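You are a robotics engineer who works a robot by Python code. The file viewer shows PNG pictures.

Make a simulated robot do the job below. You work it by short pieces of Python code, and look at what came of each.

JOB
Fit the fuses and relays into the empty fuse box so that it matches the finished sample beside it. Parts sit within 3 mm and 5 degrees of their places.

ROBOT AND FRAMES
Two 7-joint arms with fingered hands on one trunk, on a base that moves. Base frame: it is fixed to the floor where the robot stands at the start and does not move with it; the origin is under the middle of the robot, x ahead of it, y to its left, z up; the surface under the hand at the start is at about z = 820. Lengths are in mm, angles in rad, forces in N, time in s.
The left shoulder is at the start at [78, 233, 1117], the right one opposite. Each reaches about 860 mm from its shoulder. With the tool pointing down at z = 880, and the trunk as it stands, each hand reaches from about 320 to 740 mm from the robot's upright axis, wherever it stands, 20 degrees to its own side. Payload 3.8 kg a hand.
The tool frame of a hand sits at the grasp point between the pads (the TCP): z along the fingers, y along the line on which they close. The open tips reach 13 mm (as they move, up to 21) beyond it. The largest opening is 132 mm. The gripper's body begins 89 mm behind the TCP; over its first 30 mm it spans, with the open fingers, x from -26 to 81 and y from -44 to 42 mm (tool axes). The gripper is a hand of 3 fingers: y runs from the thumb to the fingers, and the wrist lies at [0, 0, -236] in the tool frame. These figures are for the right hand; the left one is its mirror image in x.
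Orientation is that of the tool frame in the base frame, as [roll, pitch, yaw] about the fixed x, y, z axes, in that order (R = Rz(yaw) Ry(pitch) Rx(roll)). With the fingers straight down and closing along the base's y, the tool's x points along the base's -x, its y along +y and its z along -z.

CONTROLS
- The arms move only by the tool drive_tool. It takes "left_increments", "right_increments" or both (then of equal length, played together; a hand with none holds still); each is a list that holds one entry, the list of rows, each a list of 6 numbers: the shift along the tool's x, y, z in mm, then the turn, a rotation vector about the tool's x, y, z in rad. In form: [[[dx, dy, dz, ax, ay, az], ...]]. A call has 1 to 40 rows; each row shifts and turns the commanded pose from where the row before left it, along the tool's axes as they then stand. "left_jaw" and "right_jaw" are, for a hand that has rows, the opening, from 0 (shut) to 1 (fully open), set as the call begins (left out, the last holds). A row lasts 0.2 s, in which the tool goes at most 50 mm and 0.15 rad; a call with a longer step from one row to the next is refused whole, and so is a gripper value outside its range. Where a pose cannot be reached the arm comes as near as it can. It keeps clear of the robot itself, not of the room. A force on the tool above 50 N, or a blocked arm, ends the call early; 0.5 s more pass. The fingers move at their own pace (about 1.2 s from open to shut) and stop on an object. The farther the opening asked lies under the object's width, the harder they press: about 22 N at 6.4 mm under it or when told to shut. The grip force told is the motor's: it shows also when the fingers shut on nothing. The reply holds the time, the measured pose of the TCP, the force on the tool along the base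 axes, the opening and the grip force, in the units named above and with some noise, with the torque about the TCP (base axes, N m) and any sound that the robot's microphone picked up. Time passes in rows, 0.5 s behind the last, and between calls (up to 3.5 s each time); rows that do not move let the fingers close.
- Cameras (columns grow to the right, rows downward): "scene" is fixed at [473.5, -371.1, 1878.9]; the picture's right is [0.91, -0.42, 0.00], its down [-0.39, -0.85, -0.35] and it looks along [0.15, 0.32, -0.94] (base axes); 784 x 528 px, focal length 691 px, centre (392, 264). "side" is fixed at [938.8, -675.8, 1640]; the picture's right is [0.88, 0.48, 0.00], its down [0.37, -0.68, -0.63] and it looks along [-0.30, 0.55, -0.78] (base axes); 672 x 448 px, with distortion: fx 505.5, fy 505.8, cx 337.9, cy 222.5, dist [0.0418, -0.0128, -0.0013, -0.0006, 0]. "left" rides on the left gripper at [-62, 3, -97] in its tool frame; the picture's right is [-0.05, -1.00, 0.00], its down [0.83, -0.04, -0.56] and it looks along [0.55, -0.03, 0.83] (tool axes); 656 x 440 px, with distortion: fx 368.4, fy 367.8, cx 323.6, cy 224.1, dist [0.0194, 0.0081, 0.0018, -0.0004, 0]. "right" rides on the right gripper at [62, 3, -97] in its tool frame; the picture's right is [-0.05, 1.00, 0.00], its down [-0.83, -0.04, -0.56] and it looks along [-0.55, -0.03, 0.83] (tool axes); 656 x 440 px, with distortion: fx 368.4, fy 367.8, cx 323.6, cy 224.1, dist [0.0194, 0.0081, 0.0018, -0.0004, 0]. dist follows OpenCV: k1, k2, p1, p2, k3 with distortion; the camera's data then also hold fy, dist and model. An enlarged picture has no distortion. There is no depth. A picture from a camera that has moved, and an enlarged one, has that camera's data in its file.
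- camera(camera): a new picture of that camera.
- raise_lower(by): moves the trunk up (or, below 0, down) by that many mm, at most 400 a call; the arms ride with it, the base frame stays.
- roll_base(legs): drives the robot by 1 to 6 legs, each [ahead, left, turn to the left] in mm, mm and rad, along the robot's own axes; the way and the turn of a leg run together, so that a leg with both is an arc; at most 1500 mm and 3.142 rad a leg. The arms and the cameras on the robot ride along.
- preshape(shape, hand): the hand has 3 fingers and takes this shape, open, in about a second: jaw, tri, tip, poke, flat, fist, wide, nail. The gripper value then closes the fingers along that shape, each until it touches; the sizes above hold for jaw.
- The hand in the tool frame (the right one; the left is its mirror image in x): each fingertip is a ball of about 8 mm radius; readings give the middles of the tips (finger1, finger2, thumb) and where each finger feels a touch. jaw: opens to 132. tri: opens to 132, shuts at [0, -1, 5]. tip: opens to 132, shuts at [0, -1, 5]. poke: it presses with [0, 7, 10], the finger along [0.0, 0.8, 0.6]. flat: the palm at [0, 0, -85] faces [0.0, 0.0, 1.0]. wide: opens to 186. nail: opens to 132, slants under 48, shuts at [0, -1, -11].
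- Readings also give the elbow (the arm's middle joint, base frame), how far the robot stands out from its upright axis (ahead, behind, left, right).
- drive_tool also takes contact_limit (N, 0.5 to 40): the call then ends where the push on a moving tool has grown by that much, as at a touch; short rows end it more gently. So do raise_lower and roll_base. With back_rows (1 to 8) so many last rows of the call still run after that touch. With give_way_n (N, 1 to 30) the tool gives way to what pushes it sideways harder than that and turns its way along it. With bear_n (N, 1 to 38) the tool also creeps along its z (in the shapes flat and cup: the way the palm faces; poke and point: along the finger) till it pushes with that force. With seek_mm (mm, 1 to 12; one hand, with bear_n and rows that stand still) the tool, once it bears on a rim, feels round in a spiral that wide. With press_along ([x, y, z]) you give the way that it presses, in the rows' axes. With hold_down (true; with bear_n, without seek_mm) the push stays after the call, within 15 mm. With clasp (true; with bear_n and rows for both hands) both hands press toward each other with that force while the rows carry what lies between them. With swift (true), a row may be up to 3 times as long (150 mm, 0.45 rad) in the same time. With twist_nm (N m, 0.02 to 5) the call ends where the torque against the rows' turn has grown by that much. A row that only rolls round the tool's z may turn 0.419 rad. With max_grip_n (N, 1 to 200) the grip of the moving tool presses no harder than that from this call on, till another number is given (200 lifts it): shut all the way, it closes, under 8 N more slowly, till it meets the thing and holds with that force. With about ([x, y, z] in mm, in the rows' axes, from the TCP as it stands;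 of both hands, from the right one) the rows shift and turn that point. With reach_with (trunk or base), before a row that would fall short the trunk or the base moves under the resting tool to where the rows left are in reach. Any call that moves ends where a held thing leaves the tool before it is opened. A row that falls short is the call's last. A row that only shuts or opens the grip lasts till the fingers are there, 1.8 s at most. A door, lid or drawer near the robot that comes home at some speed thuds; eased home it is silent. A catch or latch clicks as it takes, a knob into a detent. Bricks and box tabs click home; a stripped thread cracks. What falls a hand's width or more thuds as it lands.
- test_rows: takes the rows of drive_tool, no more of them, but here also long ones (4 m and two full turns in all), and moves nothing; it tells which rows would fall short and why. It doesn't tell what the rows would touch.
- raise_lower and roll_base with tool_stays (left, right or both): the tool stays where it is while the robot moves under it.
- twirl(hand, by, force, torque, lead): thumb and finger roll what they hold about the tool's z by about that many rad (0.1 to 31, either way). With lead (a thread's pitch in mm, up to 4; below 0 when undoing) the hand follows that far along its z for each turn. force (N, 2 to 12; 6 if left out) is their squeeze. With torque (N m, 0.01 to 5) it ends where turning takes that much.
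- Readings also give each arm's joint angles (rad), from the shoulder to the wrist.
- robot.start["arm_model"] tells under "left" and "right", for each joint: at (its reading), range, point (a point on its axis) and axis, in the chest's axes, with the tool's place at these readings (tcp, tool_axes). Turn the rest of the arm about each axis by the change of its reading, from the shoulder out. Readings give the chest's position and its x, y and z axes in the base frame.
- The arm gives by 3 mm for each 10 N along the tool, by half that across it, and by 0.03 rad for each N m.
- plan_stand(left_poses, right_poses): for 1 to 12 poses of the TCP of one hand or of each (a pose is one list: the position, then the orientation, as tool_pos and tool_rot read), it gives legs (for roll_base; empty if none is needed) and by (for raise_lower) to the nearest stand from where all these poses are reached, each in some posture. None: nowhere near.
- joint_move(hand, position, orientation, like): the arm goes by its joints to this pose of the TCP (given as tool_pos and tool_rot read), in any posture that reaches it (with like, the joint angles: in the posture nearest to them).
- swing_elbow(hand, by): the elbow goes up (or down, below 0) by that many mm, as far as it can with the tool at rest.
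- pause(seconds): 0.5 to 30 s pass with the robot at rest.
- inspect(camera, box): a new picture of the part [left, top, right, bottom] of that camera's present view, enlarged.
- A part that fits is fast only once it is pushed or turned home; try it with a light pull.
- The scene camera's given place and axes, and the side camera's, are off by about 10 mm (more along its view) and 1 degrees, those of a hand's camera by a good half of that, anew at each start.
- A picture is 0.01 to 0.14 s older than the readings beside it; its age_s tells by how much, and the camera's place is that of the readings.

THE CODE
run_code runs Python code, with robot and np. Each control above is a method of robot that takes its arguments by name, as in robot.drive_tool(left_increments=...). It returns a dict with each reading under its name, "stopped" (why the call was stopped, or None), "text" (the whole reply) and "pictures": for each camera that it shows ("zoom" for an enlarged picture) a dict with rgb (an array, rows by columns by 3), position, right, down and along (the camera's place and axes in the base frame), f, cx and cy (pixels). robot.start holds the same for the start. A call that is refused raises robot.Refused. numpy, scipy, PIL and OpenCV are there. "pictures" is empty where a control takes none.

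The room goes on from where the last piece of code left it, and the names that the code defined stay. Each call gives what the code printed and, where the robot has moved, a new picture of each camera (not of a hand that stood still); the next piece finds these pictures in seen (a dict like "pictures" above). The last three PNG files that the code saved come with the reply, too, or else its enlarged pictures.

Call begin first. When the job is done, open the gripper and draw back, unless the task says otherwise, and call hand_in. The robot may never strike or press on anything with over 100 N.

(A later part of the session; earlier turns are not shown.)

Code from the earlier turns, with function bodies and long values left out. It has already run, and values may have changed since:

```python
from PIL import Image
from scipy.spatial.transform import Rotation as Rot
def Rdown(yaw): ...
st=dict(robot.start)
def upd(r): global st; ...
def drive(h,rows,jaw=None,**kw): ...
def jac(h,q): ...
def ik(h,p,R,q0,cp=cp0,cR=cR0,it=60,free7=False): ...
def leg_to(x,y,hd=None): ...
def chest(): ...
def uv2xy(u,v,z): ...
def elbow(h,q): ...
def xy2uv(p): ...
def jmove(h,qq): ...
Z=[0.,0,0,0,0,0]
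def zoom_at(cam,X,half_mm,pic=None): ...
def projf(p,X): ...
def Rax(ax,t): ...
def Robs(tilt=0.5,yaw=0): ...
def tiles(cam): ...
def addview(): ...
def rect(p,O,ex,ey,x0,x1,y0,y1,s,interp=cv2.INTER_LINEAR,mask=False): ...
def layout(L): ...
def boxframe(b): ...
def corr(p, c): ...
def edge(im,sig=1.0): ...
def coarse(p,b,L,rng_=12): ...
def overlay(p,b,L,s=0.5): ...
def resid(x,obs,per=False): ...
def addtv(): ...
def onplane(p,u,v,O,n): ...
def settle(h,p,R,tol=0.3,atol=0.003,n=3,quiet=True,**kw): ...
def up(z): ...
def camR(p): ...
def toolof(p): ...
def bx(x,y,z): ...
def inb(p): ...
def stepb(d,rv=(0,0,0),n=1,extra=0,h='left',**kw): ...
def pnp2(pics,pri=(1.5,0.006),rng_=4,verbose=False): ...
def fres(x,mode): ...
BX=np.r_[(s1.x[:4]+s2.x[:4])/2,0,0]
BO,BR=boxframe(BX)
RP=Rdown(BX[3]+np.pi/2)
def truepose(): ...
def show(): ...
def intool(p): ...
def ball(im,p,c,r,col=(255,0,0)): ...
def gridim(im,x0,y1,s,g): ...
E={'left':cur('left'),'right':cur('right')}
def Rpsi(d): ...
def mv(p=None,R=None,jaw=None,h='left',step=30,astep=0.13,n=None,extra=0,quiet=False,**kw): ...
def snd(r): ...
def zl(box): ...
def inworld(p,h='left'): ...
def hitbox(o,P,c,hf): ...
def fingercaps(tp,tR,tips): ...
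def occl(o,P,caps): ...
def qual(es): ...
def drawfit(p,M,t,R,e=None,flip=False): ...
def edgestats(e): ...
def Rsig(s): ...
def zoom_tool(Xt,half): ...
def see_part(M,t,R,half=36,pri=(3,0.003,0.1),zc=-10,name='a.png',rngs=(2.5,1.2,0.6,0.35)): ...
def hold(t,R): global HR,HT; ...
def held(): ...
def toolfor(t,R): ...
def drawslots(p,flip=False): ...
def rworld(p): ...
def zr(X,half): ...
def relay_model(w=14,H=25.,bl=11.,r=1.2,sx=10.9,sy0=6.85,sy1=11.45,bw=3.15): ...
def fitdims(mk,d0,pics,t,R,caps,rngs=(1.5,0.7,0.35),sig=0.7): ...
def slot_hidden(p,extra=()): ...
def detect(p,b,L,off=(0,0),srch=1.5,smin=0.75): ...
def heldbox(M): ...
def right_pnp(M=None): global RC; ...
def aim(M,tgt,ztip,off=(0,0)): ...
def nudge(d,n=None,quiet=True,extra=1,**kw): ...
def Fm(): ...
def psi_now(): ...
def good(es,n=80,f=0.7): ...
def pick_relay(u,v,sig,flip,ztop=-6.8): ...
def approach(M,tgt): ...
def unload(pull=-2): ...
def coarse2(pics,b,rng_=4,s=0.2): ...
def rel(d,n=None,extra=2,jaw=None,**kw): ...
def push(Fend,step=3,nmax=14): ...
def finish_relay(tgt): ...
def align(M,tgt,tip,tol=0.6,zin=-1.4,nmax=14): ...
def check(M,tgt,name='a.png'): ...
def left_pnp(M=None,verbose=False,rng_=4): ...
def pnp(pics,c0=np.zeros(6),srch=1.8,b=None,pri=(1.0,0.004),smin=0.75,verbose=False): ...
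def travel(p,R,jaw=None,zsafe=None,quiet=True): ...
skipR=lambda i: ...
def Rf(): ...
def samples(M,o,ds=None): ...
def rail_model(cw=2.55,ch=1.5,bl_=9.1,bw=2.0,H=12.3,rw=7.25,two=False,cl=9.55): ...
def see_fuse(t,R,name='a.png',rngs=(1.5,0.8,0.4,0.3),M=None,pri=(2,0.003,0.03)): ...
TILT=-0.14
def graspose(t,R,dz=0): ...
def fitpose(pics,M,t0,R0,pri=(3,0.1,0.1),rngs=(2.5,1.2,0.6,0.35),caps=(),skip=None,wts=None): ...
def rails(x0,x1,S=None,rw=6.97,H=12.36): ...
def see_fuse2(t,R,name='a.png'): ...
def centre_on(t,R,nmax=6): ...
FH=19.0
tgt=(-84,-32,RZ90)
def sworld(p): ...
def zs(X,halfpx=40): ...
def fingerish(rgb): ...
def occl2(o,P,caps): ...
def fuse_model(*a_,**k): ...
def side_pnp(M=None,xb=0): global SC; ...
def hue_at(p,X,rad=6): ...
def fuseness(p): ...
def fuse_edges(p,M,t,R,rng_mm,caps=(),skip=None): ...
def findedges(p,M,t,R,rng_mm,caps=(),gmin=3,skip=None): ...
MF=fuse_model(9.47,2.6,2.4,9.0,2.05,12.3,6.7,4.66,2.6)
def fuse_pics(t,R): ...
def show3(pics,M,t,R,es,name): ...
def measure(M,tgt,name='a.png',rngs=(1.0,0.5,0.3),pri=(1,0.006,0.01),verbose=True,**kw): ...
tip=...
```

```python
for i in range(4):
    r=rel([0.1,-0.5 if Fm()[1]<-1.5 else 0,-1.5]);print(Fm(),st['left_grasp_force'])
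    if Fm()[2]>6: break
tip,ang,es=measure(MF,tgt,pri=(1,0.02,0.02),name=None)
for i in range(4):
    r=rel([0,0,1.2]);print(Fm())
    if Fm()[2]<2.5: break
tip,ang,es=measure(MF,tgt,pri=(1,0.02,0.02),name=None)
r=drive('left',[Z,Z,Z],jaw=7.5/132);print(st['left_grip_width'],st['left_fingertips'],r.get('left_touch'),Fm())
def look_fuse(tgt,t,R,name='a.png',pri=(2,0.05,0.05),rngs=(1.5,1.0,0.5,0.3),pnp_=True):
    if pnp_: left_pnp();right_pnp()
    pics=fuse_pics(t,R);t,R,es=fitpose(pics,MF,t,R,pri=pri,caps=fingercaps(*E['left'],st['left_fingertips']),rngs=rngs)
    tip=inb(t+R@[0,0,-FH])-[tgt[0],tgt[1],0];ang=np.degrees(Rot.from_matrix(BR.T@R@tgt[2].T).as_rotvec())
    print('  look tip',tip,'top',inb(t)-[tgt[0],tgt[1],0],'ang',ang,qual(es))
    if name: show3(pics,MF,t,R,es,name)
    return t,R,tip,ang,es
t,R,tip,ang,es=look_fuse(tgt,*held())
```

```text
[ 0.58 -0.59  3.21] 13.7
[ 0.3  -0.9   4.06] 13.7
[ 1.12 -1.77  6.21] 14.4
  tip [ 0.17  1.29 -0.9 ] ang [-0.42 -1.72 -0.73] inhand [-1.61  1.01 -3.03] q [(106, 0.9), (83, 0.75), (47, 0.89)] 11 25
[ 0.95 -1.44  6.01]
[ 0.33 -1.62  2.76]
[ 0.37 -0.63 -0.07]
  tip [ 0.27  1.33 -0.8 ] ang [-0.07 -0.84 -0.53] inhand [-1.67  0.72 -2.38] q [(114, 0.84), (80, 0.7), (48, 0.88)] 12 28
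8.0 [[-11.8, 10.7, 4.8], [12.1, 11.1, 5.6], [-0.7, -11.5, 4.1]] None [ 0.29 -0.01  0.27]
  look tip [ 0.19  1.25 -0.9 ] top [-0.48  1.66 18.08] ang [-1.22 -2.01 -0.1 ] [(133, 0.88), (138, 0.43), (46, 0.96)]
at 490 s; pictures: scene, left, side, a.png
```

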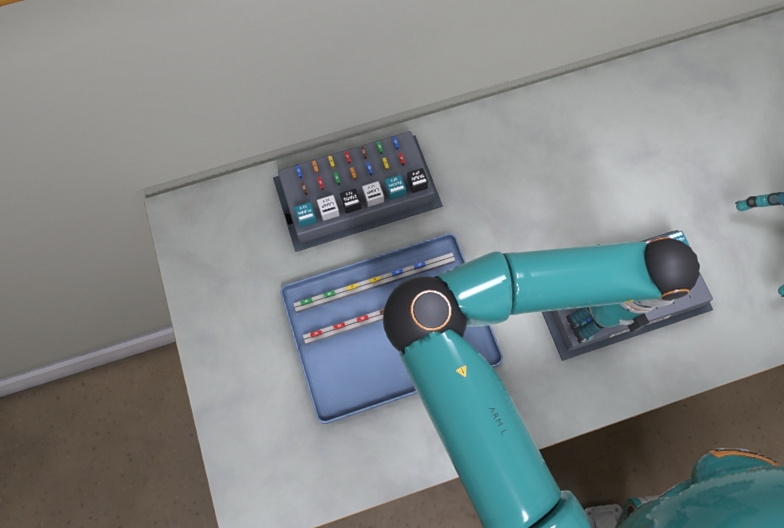

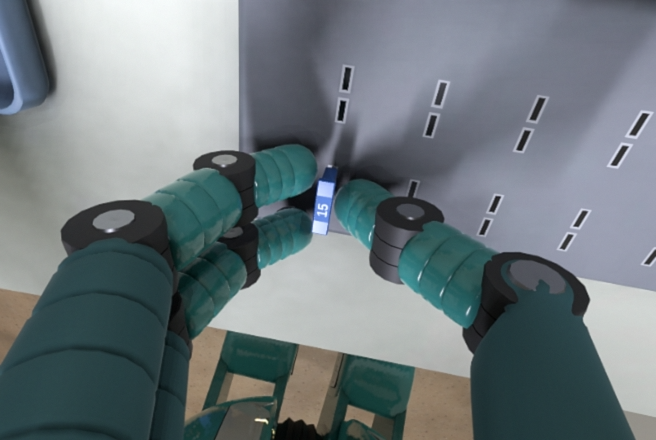

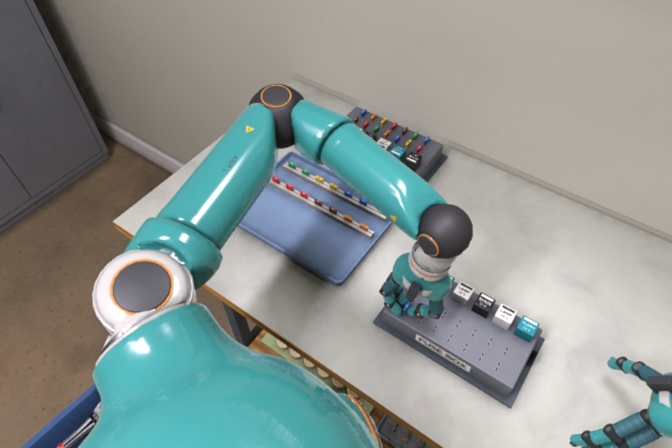

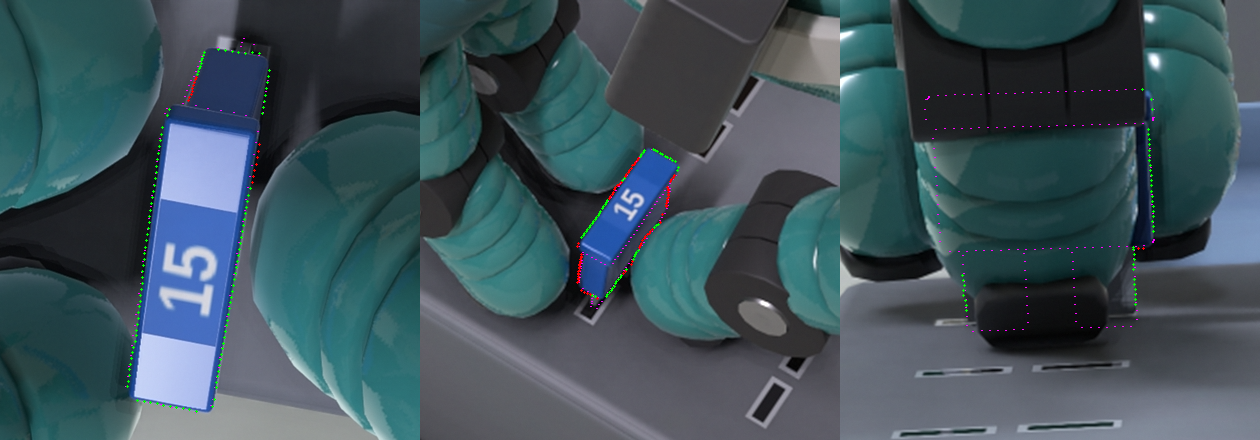

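```python
r=rel([0,1.2,3.6],n=4);print(Fm(),r.get('left_touch'))
t,R,tip,ang,es=look_fuse(tgt,t,R,name='b.png');hold(t,R);print(HT)
r=drive('left',[Z,Z,Z],jaw=0,max_grip_n=14);r=drive('left',[Z,Z]);print(st['left_grip_width'],st['left_grasp_force'],st['left_fingertips'],r.get('left_touch'),Fm())
tip,ang,es=measure(MF,tgt,pri=(2,0.05,0.05),rngs=(1.5,1,0.5,0.3))
```

```text
[ 0.12 -0.2   0.14] None
  look tip [ 0.28  1.19 -0.88] top [-0.48  1.65 18.1 ] ang [-1.4  -2.31  0.08] [(134, 0.88), (133, 0.62), (64, 0.81)]
[-1.07  1.23  0.51]
1.4 9.9 [[-11.5, 6.1, 4.3], [12.1, 5.6, 4.6], [0.4, -6.3, 3.5]] [[-8.3, 0.3, 2.6], [6.4, 3.7, 4.3], [-2.9, -0.6, 2.5]] [ 0.19 -0.08  0.03]
  tip [-1.48  2.61  1.3 ] ang [ -2.95   0.62 -19.27] inhand [-3.05  1.98 -1.77] q [(86, 0.65), (60, 0.6), (87, 0.51)] 13 29
at 493 s; pictures: scene, left, side, b.png, a.png
```

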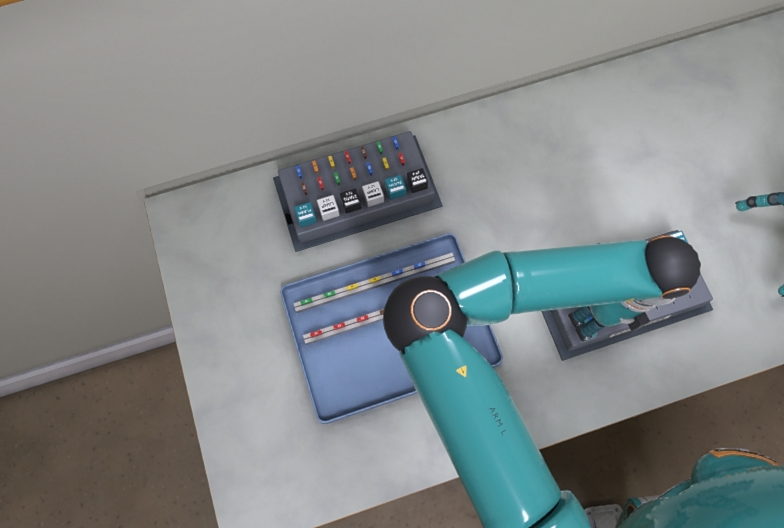

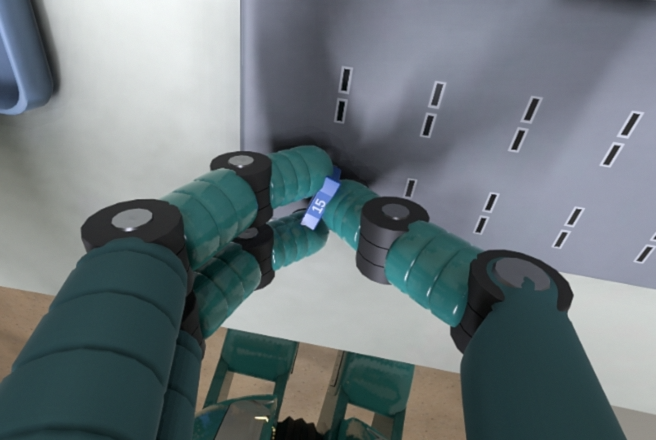

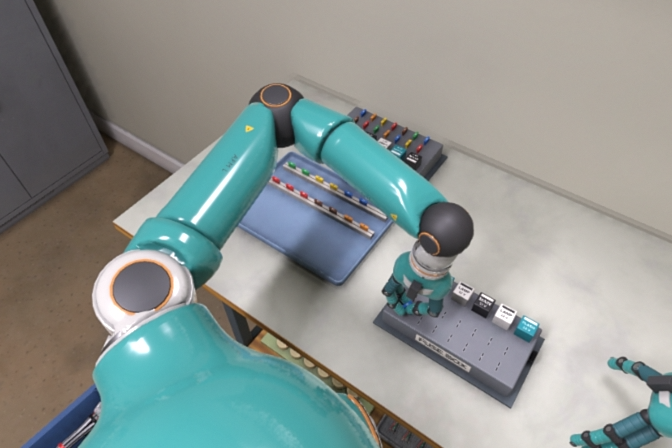

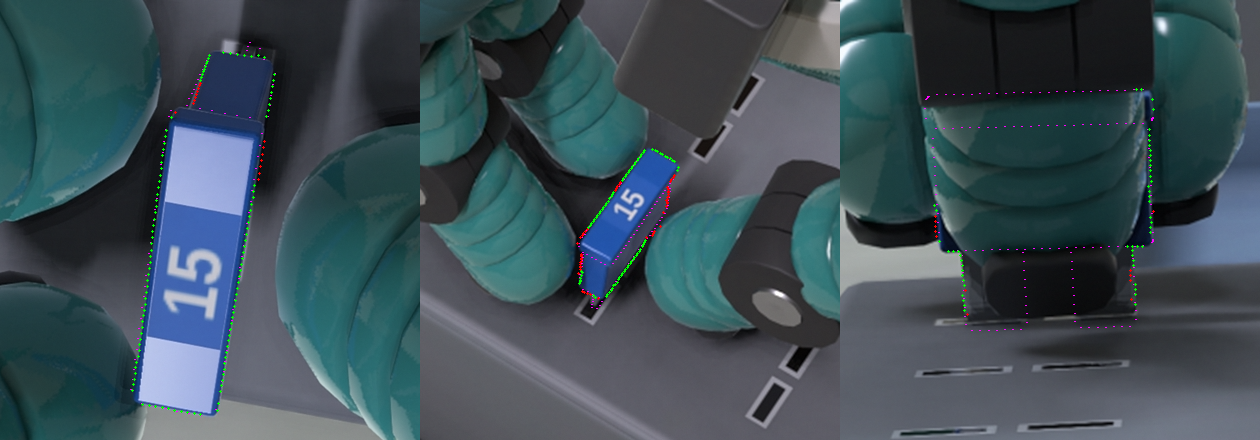

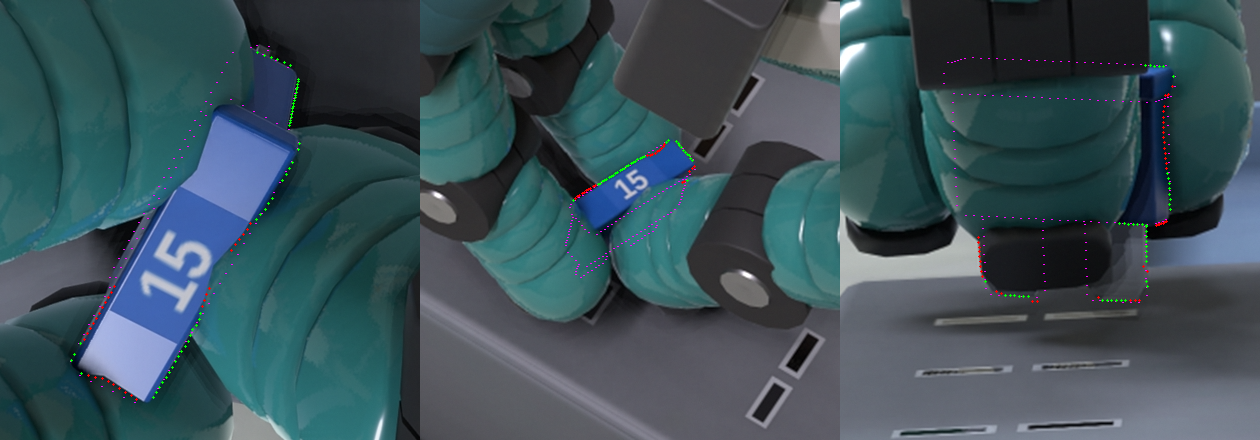

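```python
r=rel([0,0,6],n=4);print(st['left_grip_width'],st['left_grasp_force'],r.get('left_touch'))
for i in range(2): tip,ang,es=measure(MF,tgt,pri=(2,0.1,0.1),rngs=(1.2,0.8,0.5,0.3),name='b.png')
mv(*aim(MF,tgt,8),astep=0.05,extra=2)
for i in range(2): tip,ang,es=measure(MF,tgt,pri=(2,0.1,0.1),rngs=(1.2,0.8,0.5,0.3))
```

```text
1.4 9.8 [[-8.7, 1.3, 3.2], [6.1, 3.9, 4.2], [-3.0, -1.4, 3.9]]
  tip [-1.39  3.53  8.66] ang [ -2.52   0.52 -19.3 ] inhand [-2.92  2.01 -1.8 ] q [(103, 0.73), (61, 0.64), (92, 0.64)] 16 29
  tip [-1.39  3.52  8.66] ang [ -2.53   0.53 -19.32] inhand [-2.92  2.01 -1.79] q [(103, 0.74), (61, 0.66), (92, 0.66)] 16 30
left uvz [ 855.3  -156.38  891.  ] d [-1.48 -1.2  -0.15] [-0. -5.  1.] F [0.1, -1.1, 0.0] w 1.4 g 9.6 q7 0.609 {'left_touch': [[-8.7, 1.2, 3.0], [5.2, 3.8, 3.3], [-2.4, -1.5, 3.3]]}
  tip [-1.21 -1.58  6.95] ang [ 0.13 -0.53 -0.06] inhand [-2.89  2.05 -1.73] q [(86, 0.62), (62, 0.35), (69, 0.67)] 9 28
  tip [-1.2  -1.59  6.93] ang [ 0.06 -0.58 -0.07] inhand [-2.94  2.05 -1.79] q [(88, 0.61), (62, 0.35), (68, 0.72)] 9 28
at 496 s; pictures: scene, left, side, b.png, a.png
```

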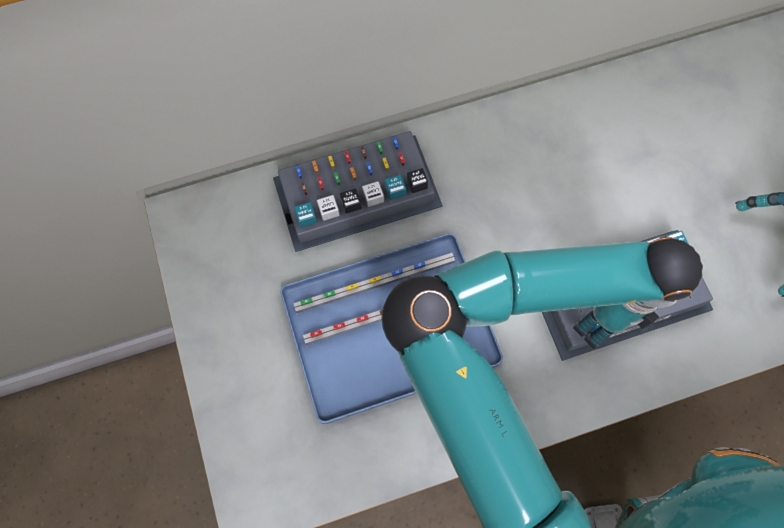

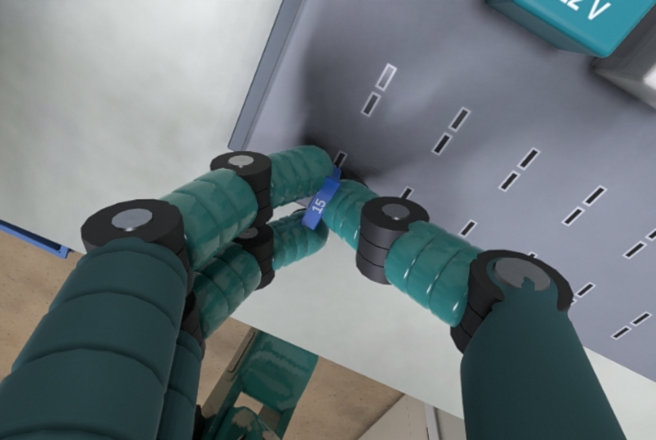

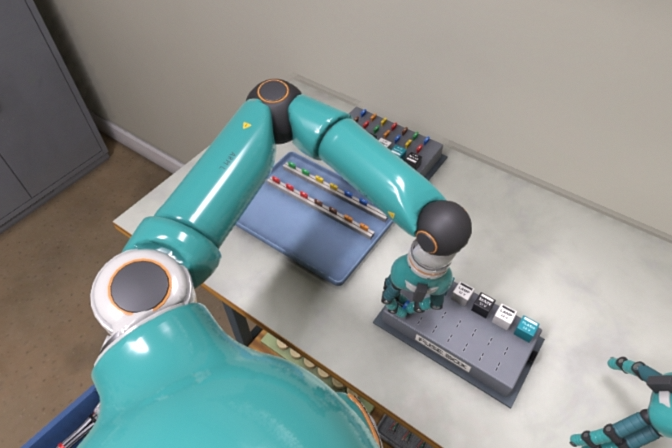

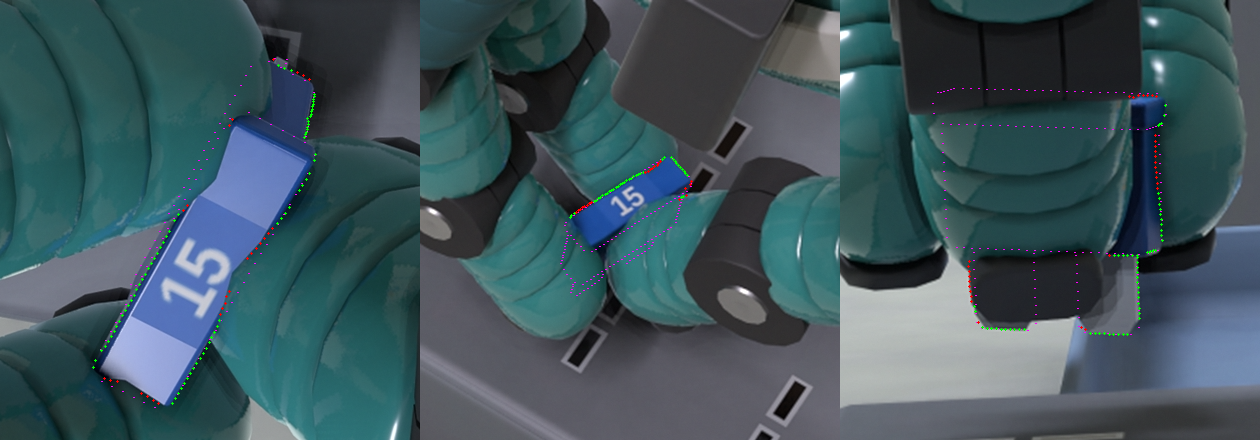

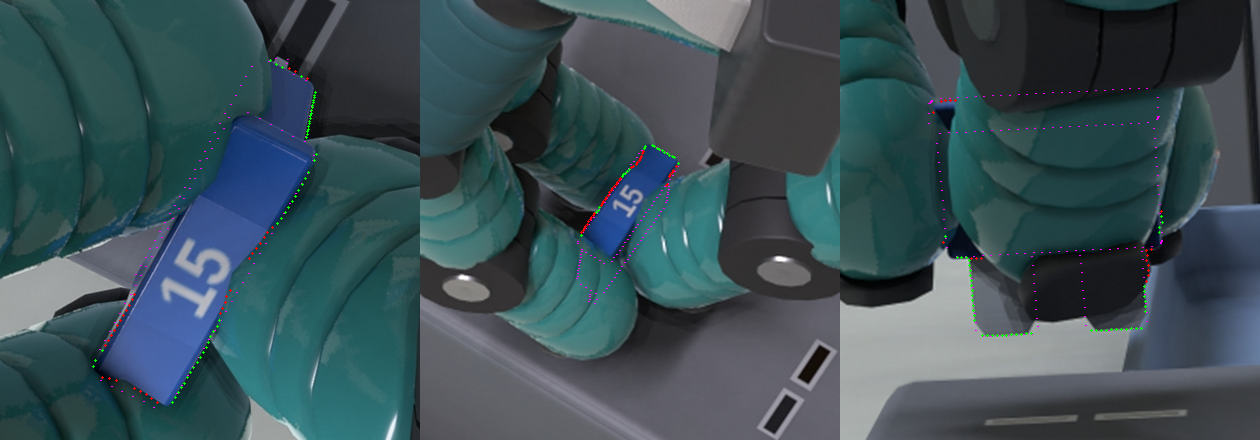

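```python
def align_f(tgt,tip,tol=0.5,Fend=6.5,zend=-6.5,nmax=26,fq=0.5):
    for k in range(nmax):
        e=np.abs(tip[:2]);F=Fm();f=max(0,F[2])
        if tip[2]<zend or (f>Fend and tip[2]<-1.5): return tip
        g=0.65 if k<2 else 0.45
        if tip[2]<-1.5: d=[np.clip(0.15*F[0],-.5,.5),np.clip(0.15*F[1],-.5,.5),-2.0]
        elif tip[2]>-0.1:
            if e[0]<tol and e[1]<tol+0.1: d=[-0.35*tip[0],-0.35*tip[1],-max(1.3,min(2.3,tip[2]+0.8))]
            else: d=[-g*tip[0],-g*tip[1],0.6*(0.9-tip[2])]
        elif e[0]<0.6 and e[1]<0.7: d=[-0.5*tip[0],-0.5*tip[1],-1.5]
        else: d=[-0.7*tip[0],-0.7*tip[1],max(0.3,f*0.45)]
        r=rel(d);assert not r['stopped']
        print('  d',np.array(d),'F',Fm(),end='');tip,ang,es=measure(MF,tgt,pri=(1,0.006,0.01) if f<1.5 else (1,0.015,0.02));good(es,40,fq)
        assert Fm()[2]<(8 if tip[2]>-1.5 else Fend+7)
    raise Exception('not aligned')
mv(*aim(MF,tgt,3),step=3,extra=2,quiet=True)
tip,ang,es=measure(MF,tgt)
tip=align_f(tgt,tip)
```

```text
tip [0.14 1.33 3.07] ang [ 0.5   0.1  -0.96] inhand [-2.93  2.03 -1.74] q [(98, 0.69), (65, 0.26), (68, 0.66)] 8 31
  d [-0.09 -0.87 -1.3 ] F [-0.33 -0.57  0.44]  tip [0.85 0.16 1.47] ang [ 0.67  0.25 -1.26] inhand [-2.94  2.07 -1.78] q [(97, 0.68), (61, 0.54), (63, 0.75)] 9 29
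  d [-0.56 -0.1  -0.34] F [ 0.16 -0.17  0.55]  tip [-0.11  0.49  1.47] ang [ 0.77  0.26 -1.11] inhand [-2.88  2.05 -1.74] q [(98, 0.67), (64, 0.31), (64, 0.64)] 8 28
  d [ 0.04 -0.17 -2.27] F [-0.1   0.14  1.8 ]  tip [-0.04  0.03 -0.31] ang [ 0.31 -0.09 -0.88] inhand [-3.06  2.1  -1.79] q [(95, 0.64), (65, 0.6), (46, 0.74)] 8 29
  d [ 0.02 -0.01 -1.5 ] F [ 0.55 -0.43  2.11]  tip [-0.09  0.09 -1.  ] ang [ 0.38  0.28 -0.65] inhand [-3.18  1.88 -2.08] q [(91, 0.7), (59, 0.42), (47, 0.81)] 8 28
  d [ 0.04 -0.04 -1.5 ] F [ 0.18 -0.65  3.35]  tip [-0.1   0.43 -1.55] ang [-0.64  0.17 -0.56] inhand [-3.47  2.14 -2.54] q [(96, 0.71), (65, 0.38), (35, 0.77)] 8 26
  d [ 0.03 -0.1  -2.  ] F [1.1  0.81 6.6 ]  tip [-0.08  0.34 -2.11] ang [ 0.32 -0.53 -0.38] inhand [-3.64  2.23 -2.79] q [(92, 0.67), (66, 0.29), (34, 0.91)] 8 27
at 503 s; pictures: scene, left, side, a.png
```

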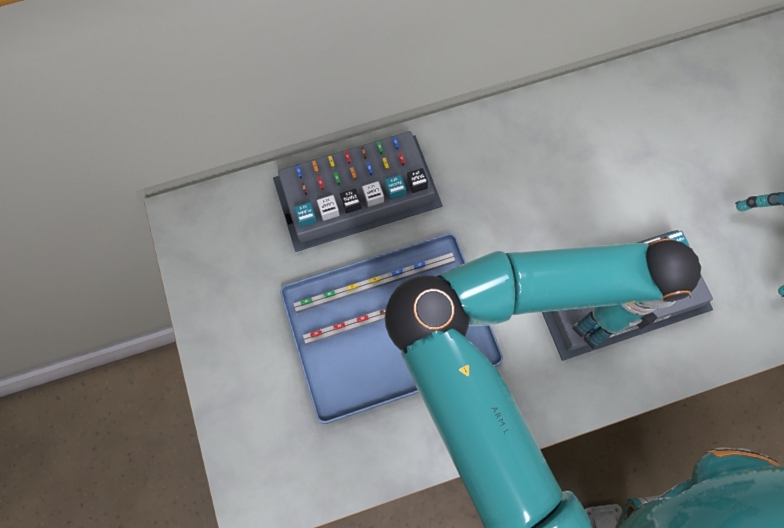

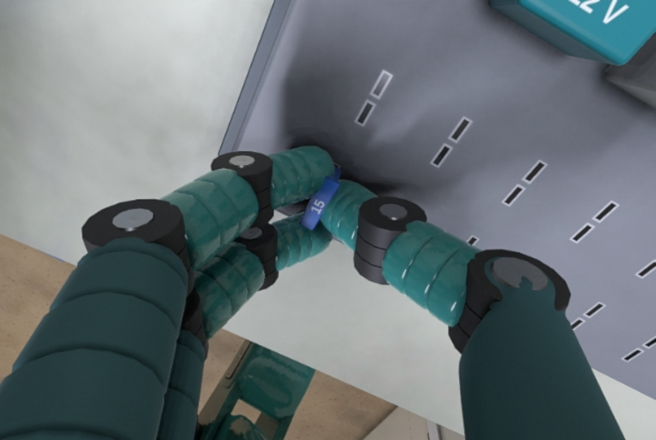

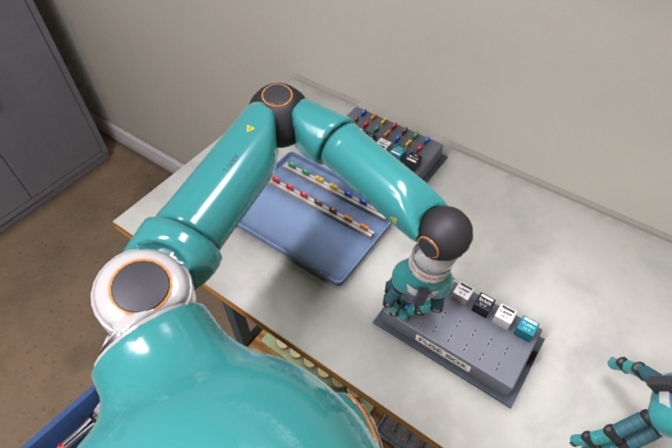

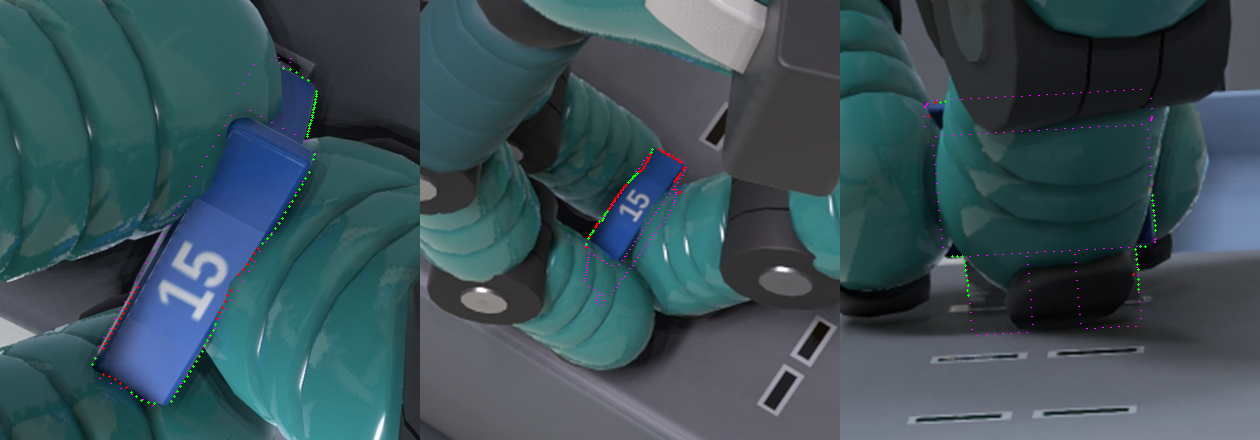

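```python
r=rel([0.1,0,-2]);print(Fm(),end='');tip,ang,es=measure(MF,tgt,pri=(1,0.015,0.02),name=None)
def ease(Fto=2.5):
    log=[]
    for i in range(8):
        F=Fm()
        if F[2]<Fto: break
        r=rel([np.clip(0.15*F[0],-.5,.5),np.clip(0.15*F[1],-.5,.5),float(np.clip((F[2]-1.5)*0.3,1.0,4))]);log.append(Fm().round(1).tolist())
    print('  ease',log)
ease(3.5)
tip,ang,es=measure(MF,tgt,pri=(1,0.015,0.02),name='b.png')
r=drive('left',[Z,Z,Z],jaw=9/132);print(st['left_grip_width'],st['left_fingertips'],r.get('left_touch'),Fm())
t,R,tip,ang,es=look_fuse(tgt,*held())
```

```text
[0.46 1.58 9.15]  tip [-0.    0.4  -2.23] ang [ 0.18 -0.16 -0.33] inhand [-3.69  2.62 -3.01] q [(87, 0.68), (63, 0.32), (34, 0.91)] 8 28
  ease [[1.2, -0.9, 4.7], [0.3, -0.7, 5.1], [1.0, 1.2, 2.8]]
  tip [-0.05  0.34 -2.41] ang [ 0.06 -0.08 -0.35] inhand [-3.69  2.43 -2.6 ] q [(85, 0.66), (62, 0.37), (33, 0.79)] 8 28
8.7 [[-11.0, 10.6, 4.6], [11.2, 8.0, 3.4], [0.1, -9.5, 1.8]] [None, [4.6, 4.7, 3.7], [5.2, -11.1, 12.7]] [-0.46  0.05  2.43]
  look tip [ 0.1   0.37 -2.2 ] top [-1.28  0.02 16.74] ang [ 1.04 -4.17  0.59] [(124, 0.9), (108, 0.44), (46, 0.63)]
at 508 s; pictures: scene, left, side, b.png, a.png
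```

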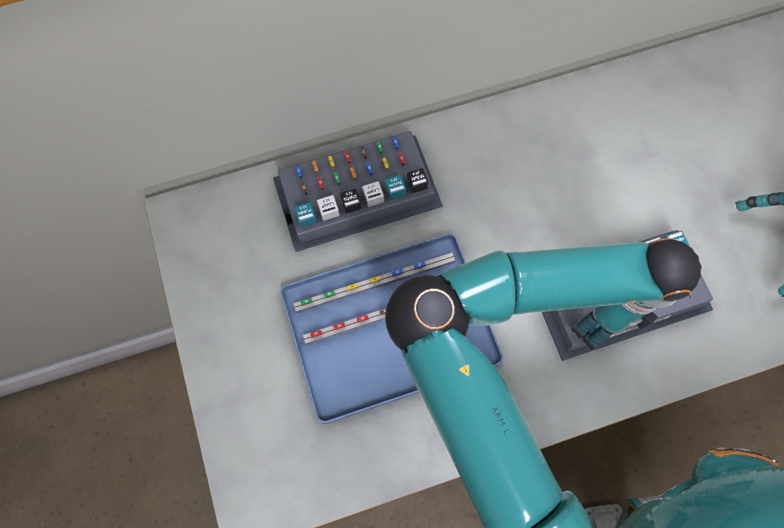

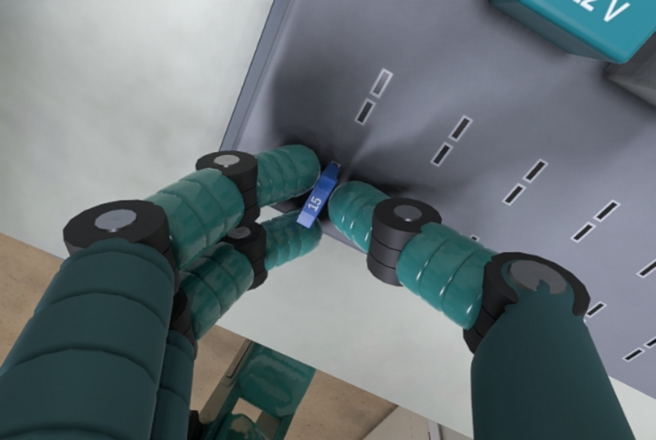

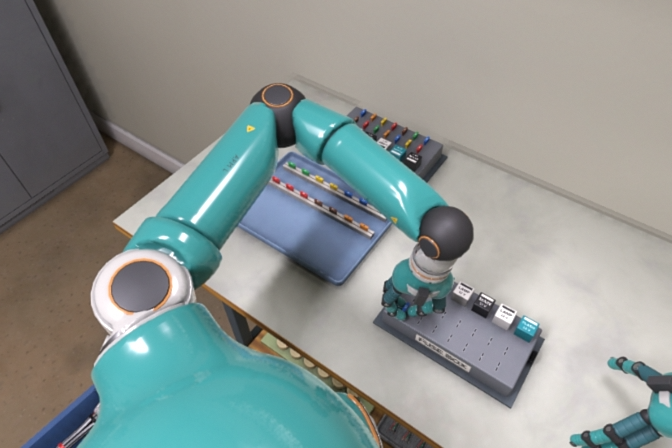

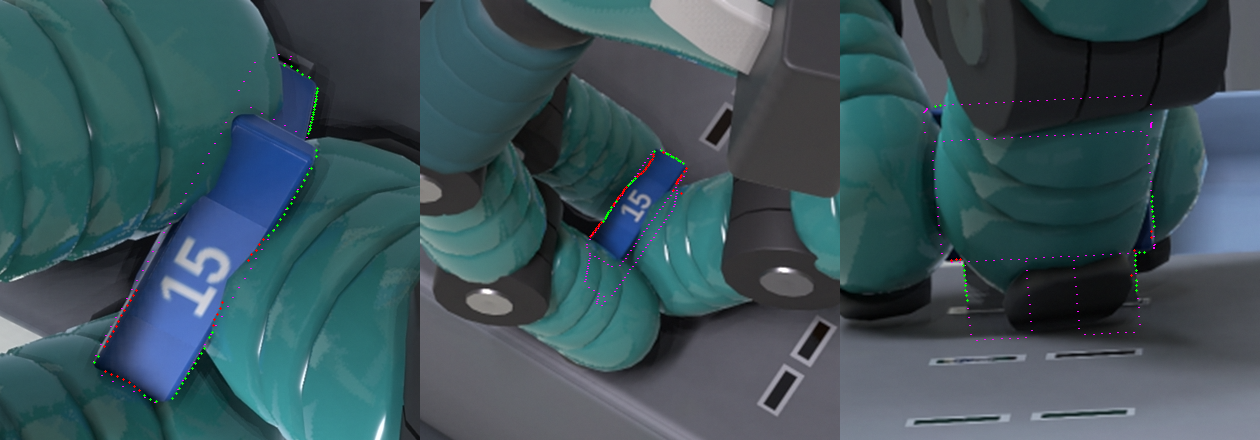

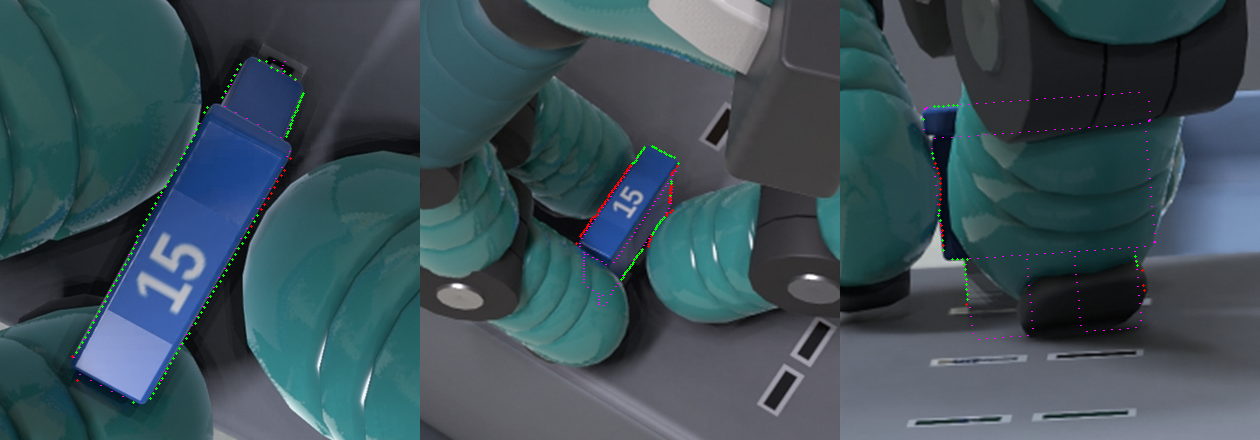

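```python
dd=BR.T@E['left'][1]@np.array([1.4,0.7,0]);dd[2]=2.0;print(dd)
r=rel(dd);print(Fm(),r.get('left_touch'),st['left_fingertips'])
t,R,tip,ang,es=look_fuse(tgt,t,R,name='b.png')
r=drive('left',[Z,Z,Z],jaw=13/132);print(st['left_grip_width'],st['left_fingertips'],r.get('left_touch'),Fm())
t,R,tip,ang,es=look_fuse(tgt,t,R)
```

```text
[-0.07 -1.56  2.  ]
[-0.2  -0.13 -0.08] None [[-11.0, 10.6, 4.6], [12.3, 8.4, 4.3], [-0.2, -10.6, 3.5]]
  look tip [ 0.    0.44 -2.12] top [-0.29  0.02 16.87] ang [ 1.27 -0.88  0.55] [(116, 0.97), (102, 0.51), (38, 0.84)]
13.7 [[-12.0, 13.7, 4.8], [11.8, 14.2, 4.8], [-0.8, -15.7, 4.9]] [None, None, [4.5, -17.9, 14.2]] [-0.53  0.14  0.58]
  look tip [-0.    0.47 -2.16] top [-0.2   0.08 16.84] ang [ 1.17 -0.61  0.23] [(133, 0.8), (143, 0.71), (43, 1.0)]
at 510 s; pictures: scene, left, side, b.png, a.png
```

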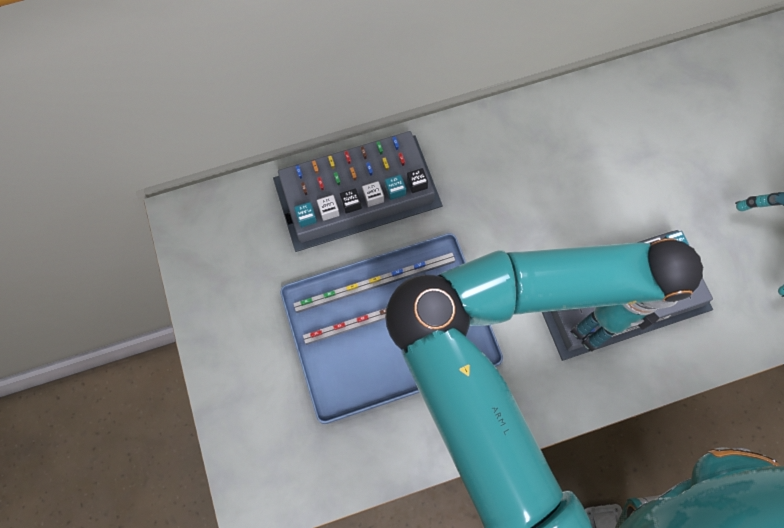

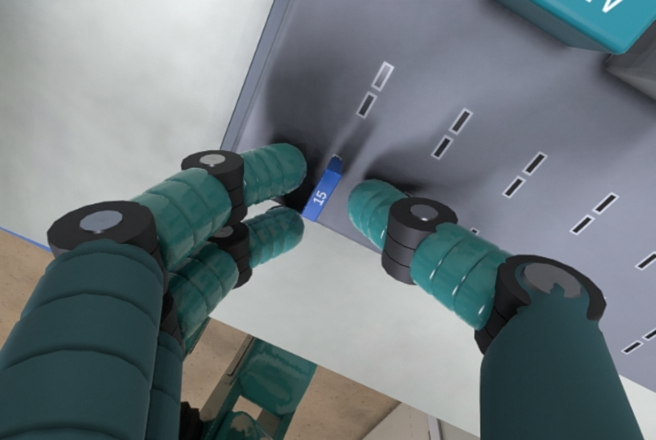

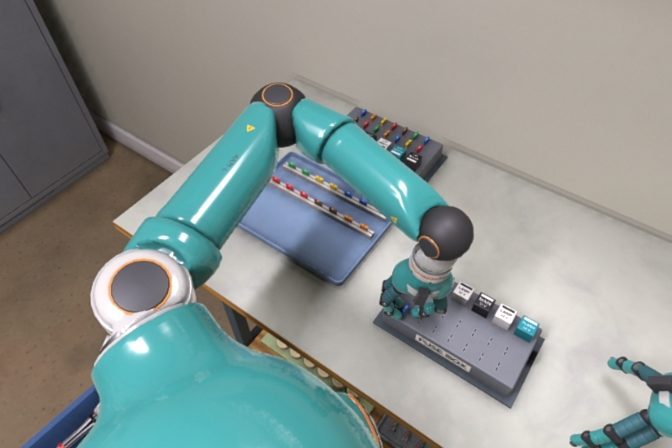

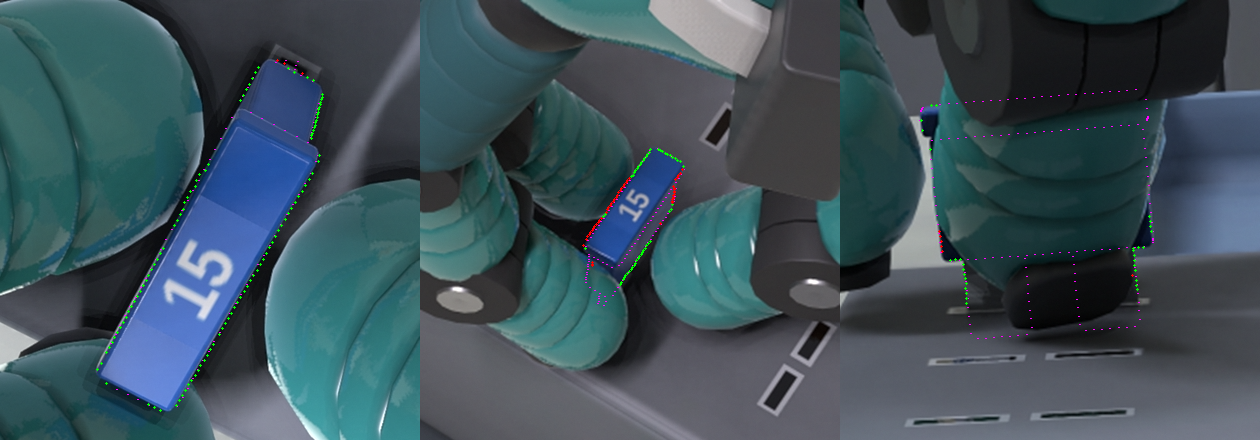

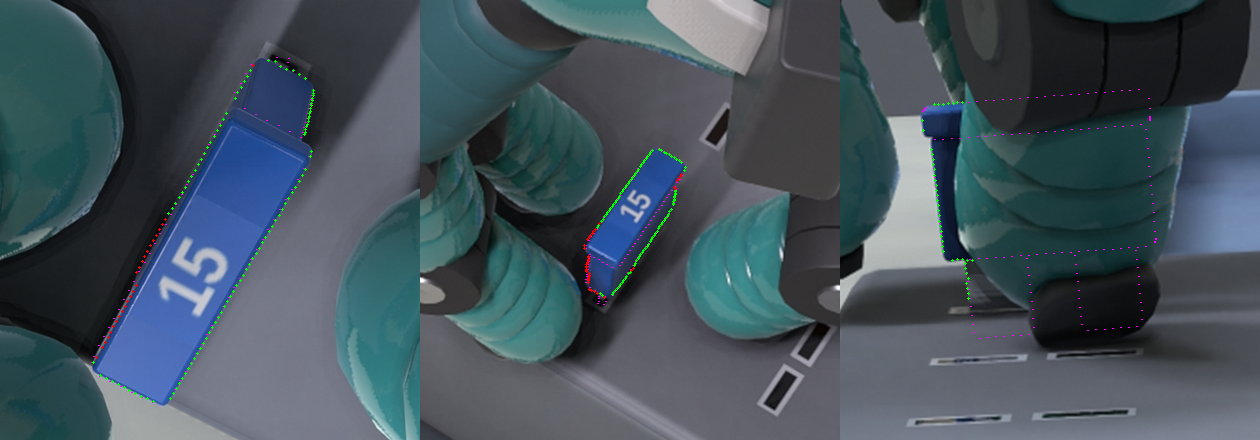

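```python
tF,RF=t,R
r=rel([0,0,25],n=8);left_pnp(rng_=5)
travel(bx(30,-16,60),Rdown(BX[3]+np.pi));left_pnp(rng_=6) if False else None
def profile(tag):
    tp,tR=E['left'];z=zr(tp+[0,0,8],45)
    im=rect(z,tp,tR[:,1],-tR[:,2],-40,40,-25,35,0.125)
    print(tag,st['left_fingertips'],st['left_grip_width'],st['left_grasp_force']);return gridim(im,-40,35,0.125,10)
ims=[]
drive('left',[Z,Z],jaw=0,max_grip_n=14);drive('left',[Z,Z]);ims.append(profile('shut'))
drive('left',[Z,Z],jaw=16/132);drive('left',[Z,Z],jaw=7/132);ims.append(profile('7'))
upd(robot.preshape(shape='poke',hand='left'));ims.append(profile('poke'))
upd(robot.preshape(shape='tri',hand='left'));drive('left',[Z,Z],jaw=9/132);drive('left',[Z,Z]);ims.append(profile('tri9'))
upd(robot.preshape(shape='jaw',hand='left'));drive('left',[Z,Z],jaw=16/132)
Image.fromarray(np.vstack([np.hstack(ims[:2]),np.hstack(ims[2:])])).save('a.png')
```

```text
shut [[-12.2, 3.4, 3.8], [11.6, 3.0, 3.8], [0.1, -3.1, 3.1]] 0.3 13.9
7 [[-11.5, 12.6, 6.6], [12.0, 12.6, 5.4], [-0.4, -13.1, 3.9]] 5.6 0.1
poke [[-11.4, 16.1, -18.8], [11.9, 14.9, -19.3], [-0.5, 27.9, -13.6]] 0.0 0.1
tri9 [[-12.1, 12.4, 5.3], [12.4, 11.4, 4.8], [0.4, -13.0, 3.5]] 8.8 0.1
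at 529 s; pictures: scene, left, side, a.png
```

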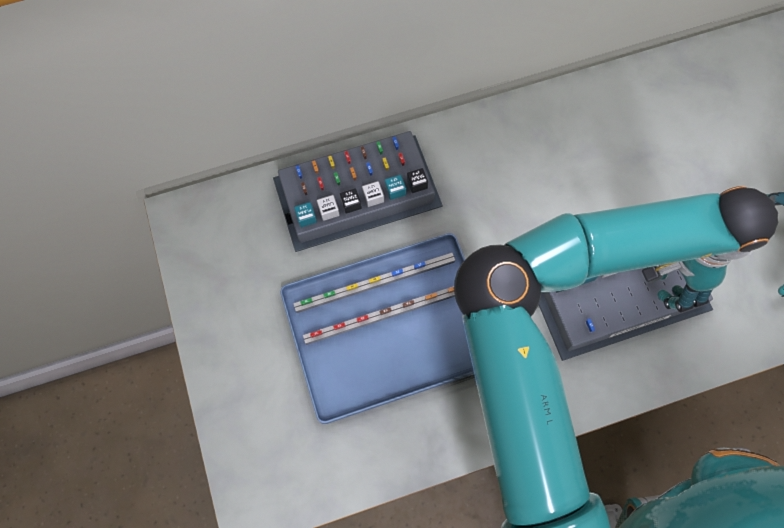

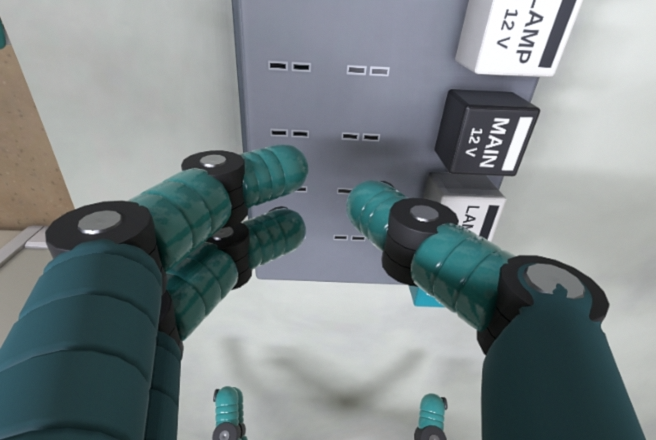

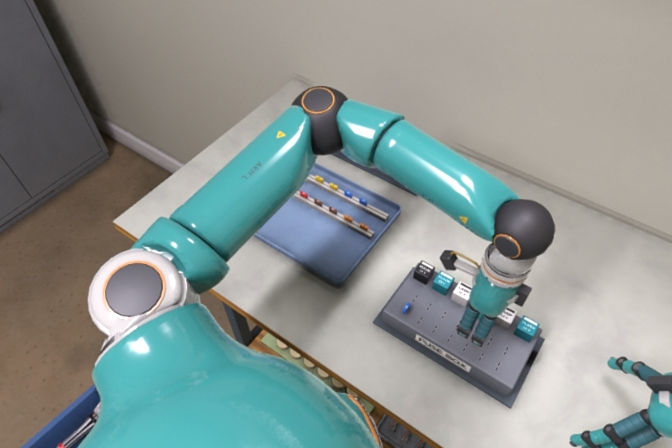

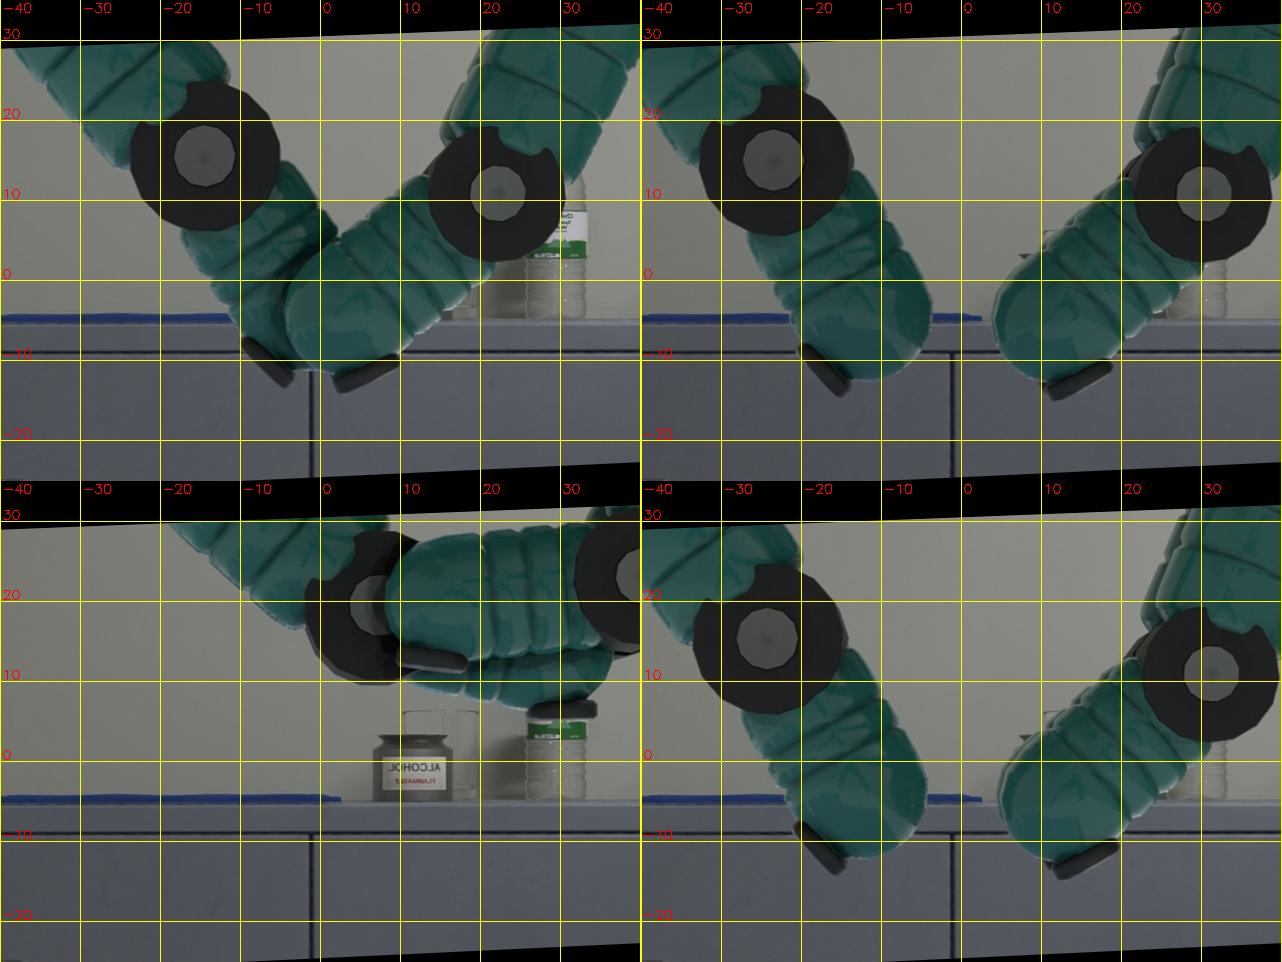

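```python
RPT=RP@Rax([1,0,0],TILT);NP=np.array([0.,-4.3,13.3])
travel(tF+[0,0,14]-RPT@NP,RPT,jaw=0)
drive('left',[Z,Z],jaw=0,max_grip_n=14);print(st['left_fingertips'],st['left_grasp_force'])
print(left_pnp(rng_=6))
mv(tF+[0,0,3]-RPT@NP,RPT,step=4,extra=2,quiet=True);left_pnp();right_pnp()
def nail(): return inb(E['left'][0]+E['left'][1]@NP)
print('nail-top',nail()-inb(tF))
pics=fuse_pics(tF,RF);ims=[drawfit(p,MF,tF,RF,None,flip=i==2) for i,p in enumerate(pics)]
Image.fromarray(np.hstack([im[:440,im.shape[1]//2-210:im.shape[1]//2+210] for im in ims])).save('a.png')
```

```text
[[-11.7, 3.9, 3.4], [12.4, 2.6, 4.1], [0.3, -3.2, 1.6]] 13.8
(16, 0.019)
nail-top [ 1.52 -0.99  2.62]
at 534 s; pictures: scene, left, side, a.png
```

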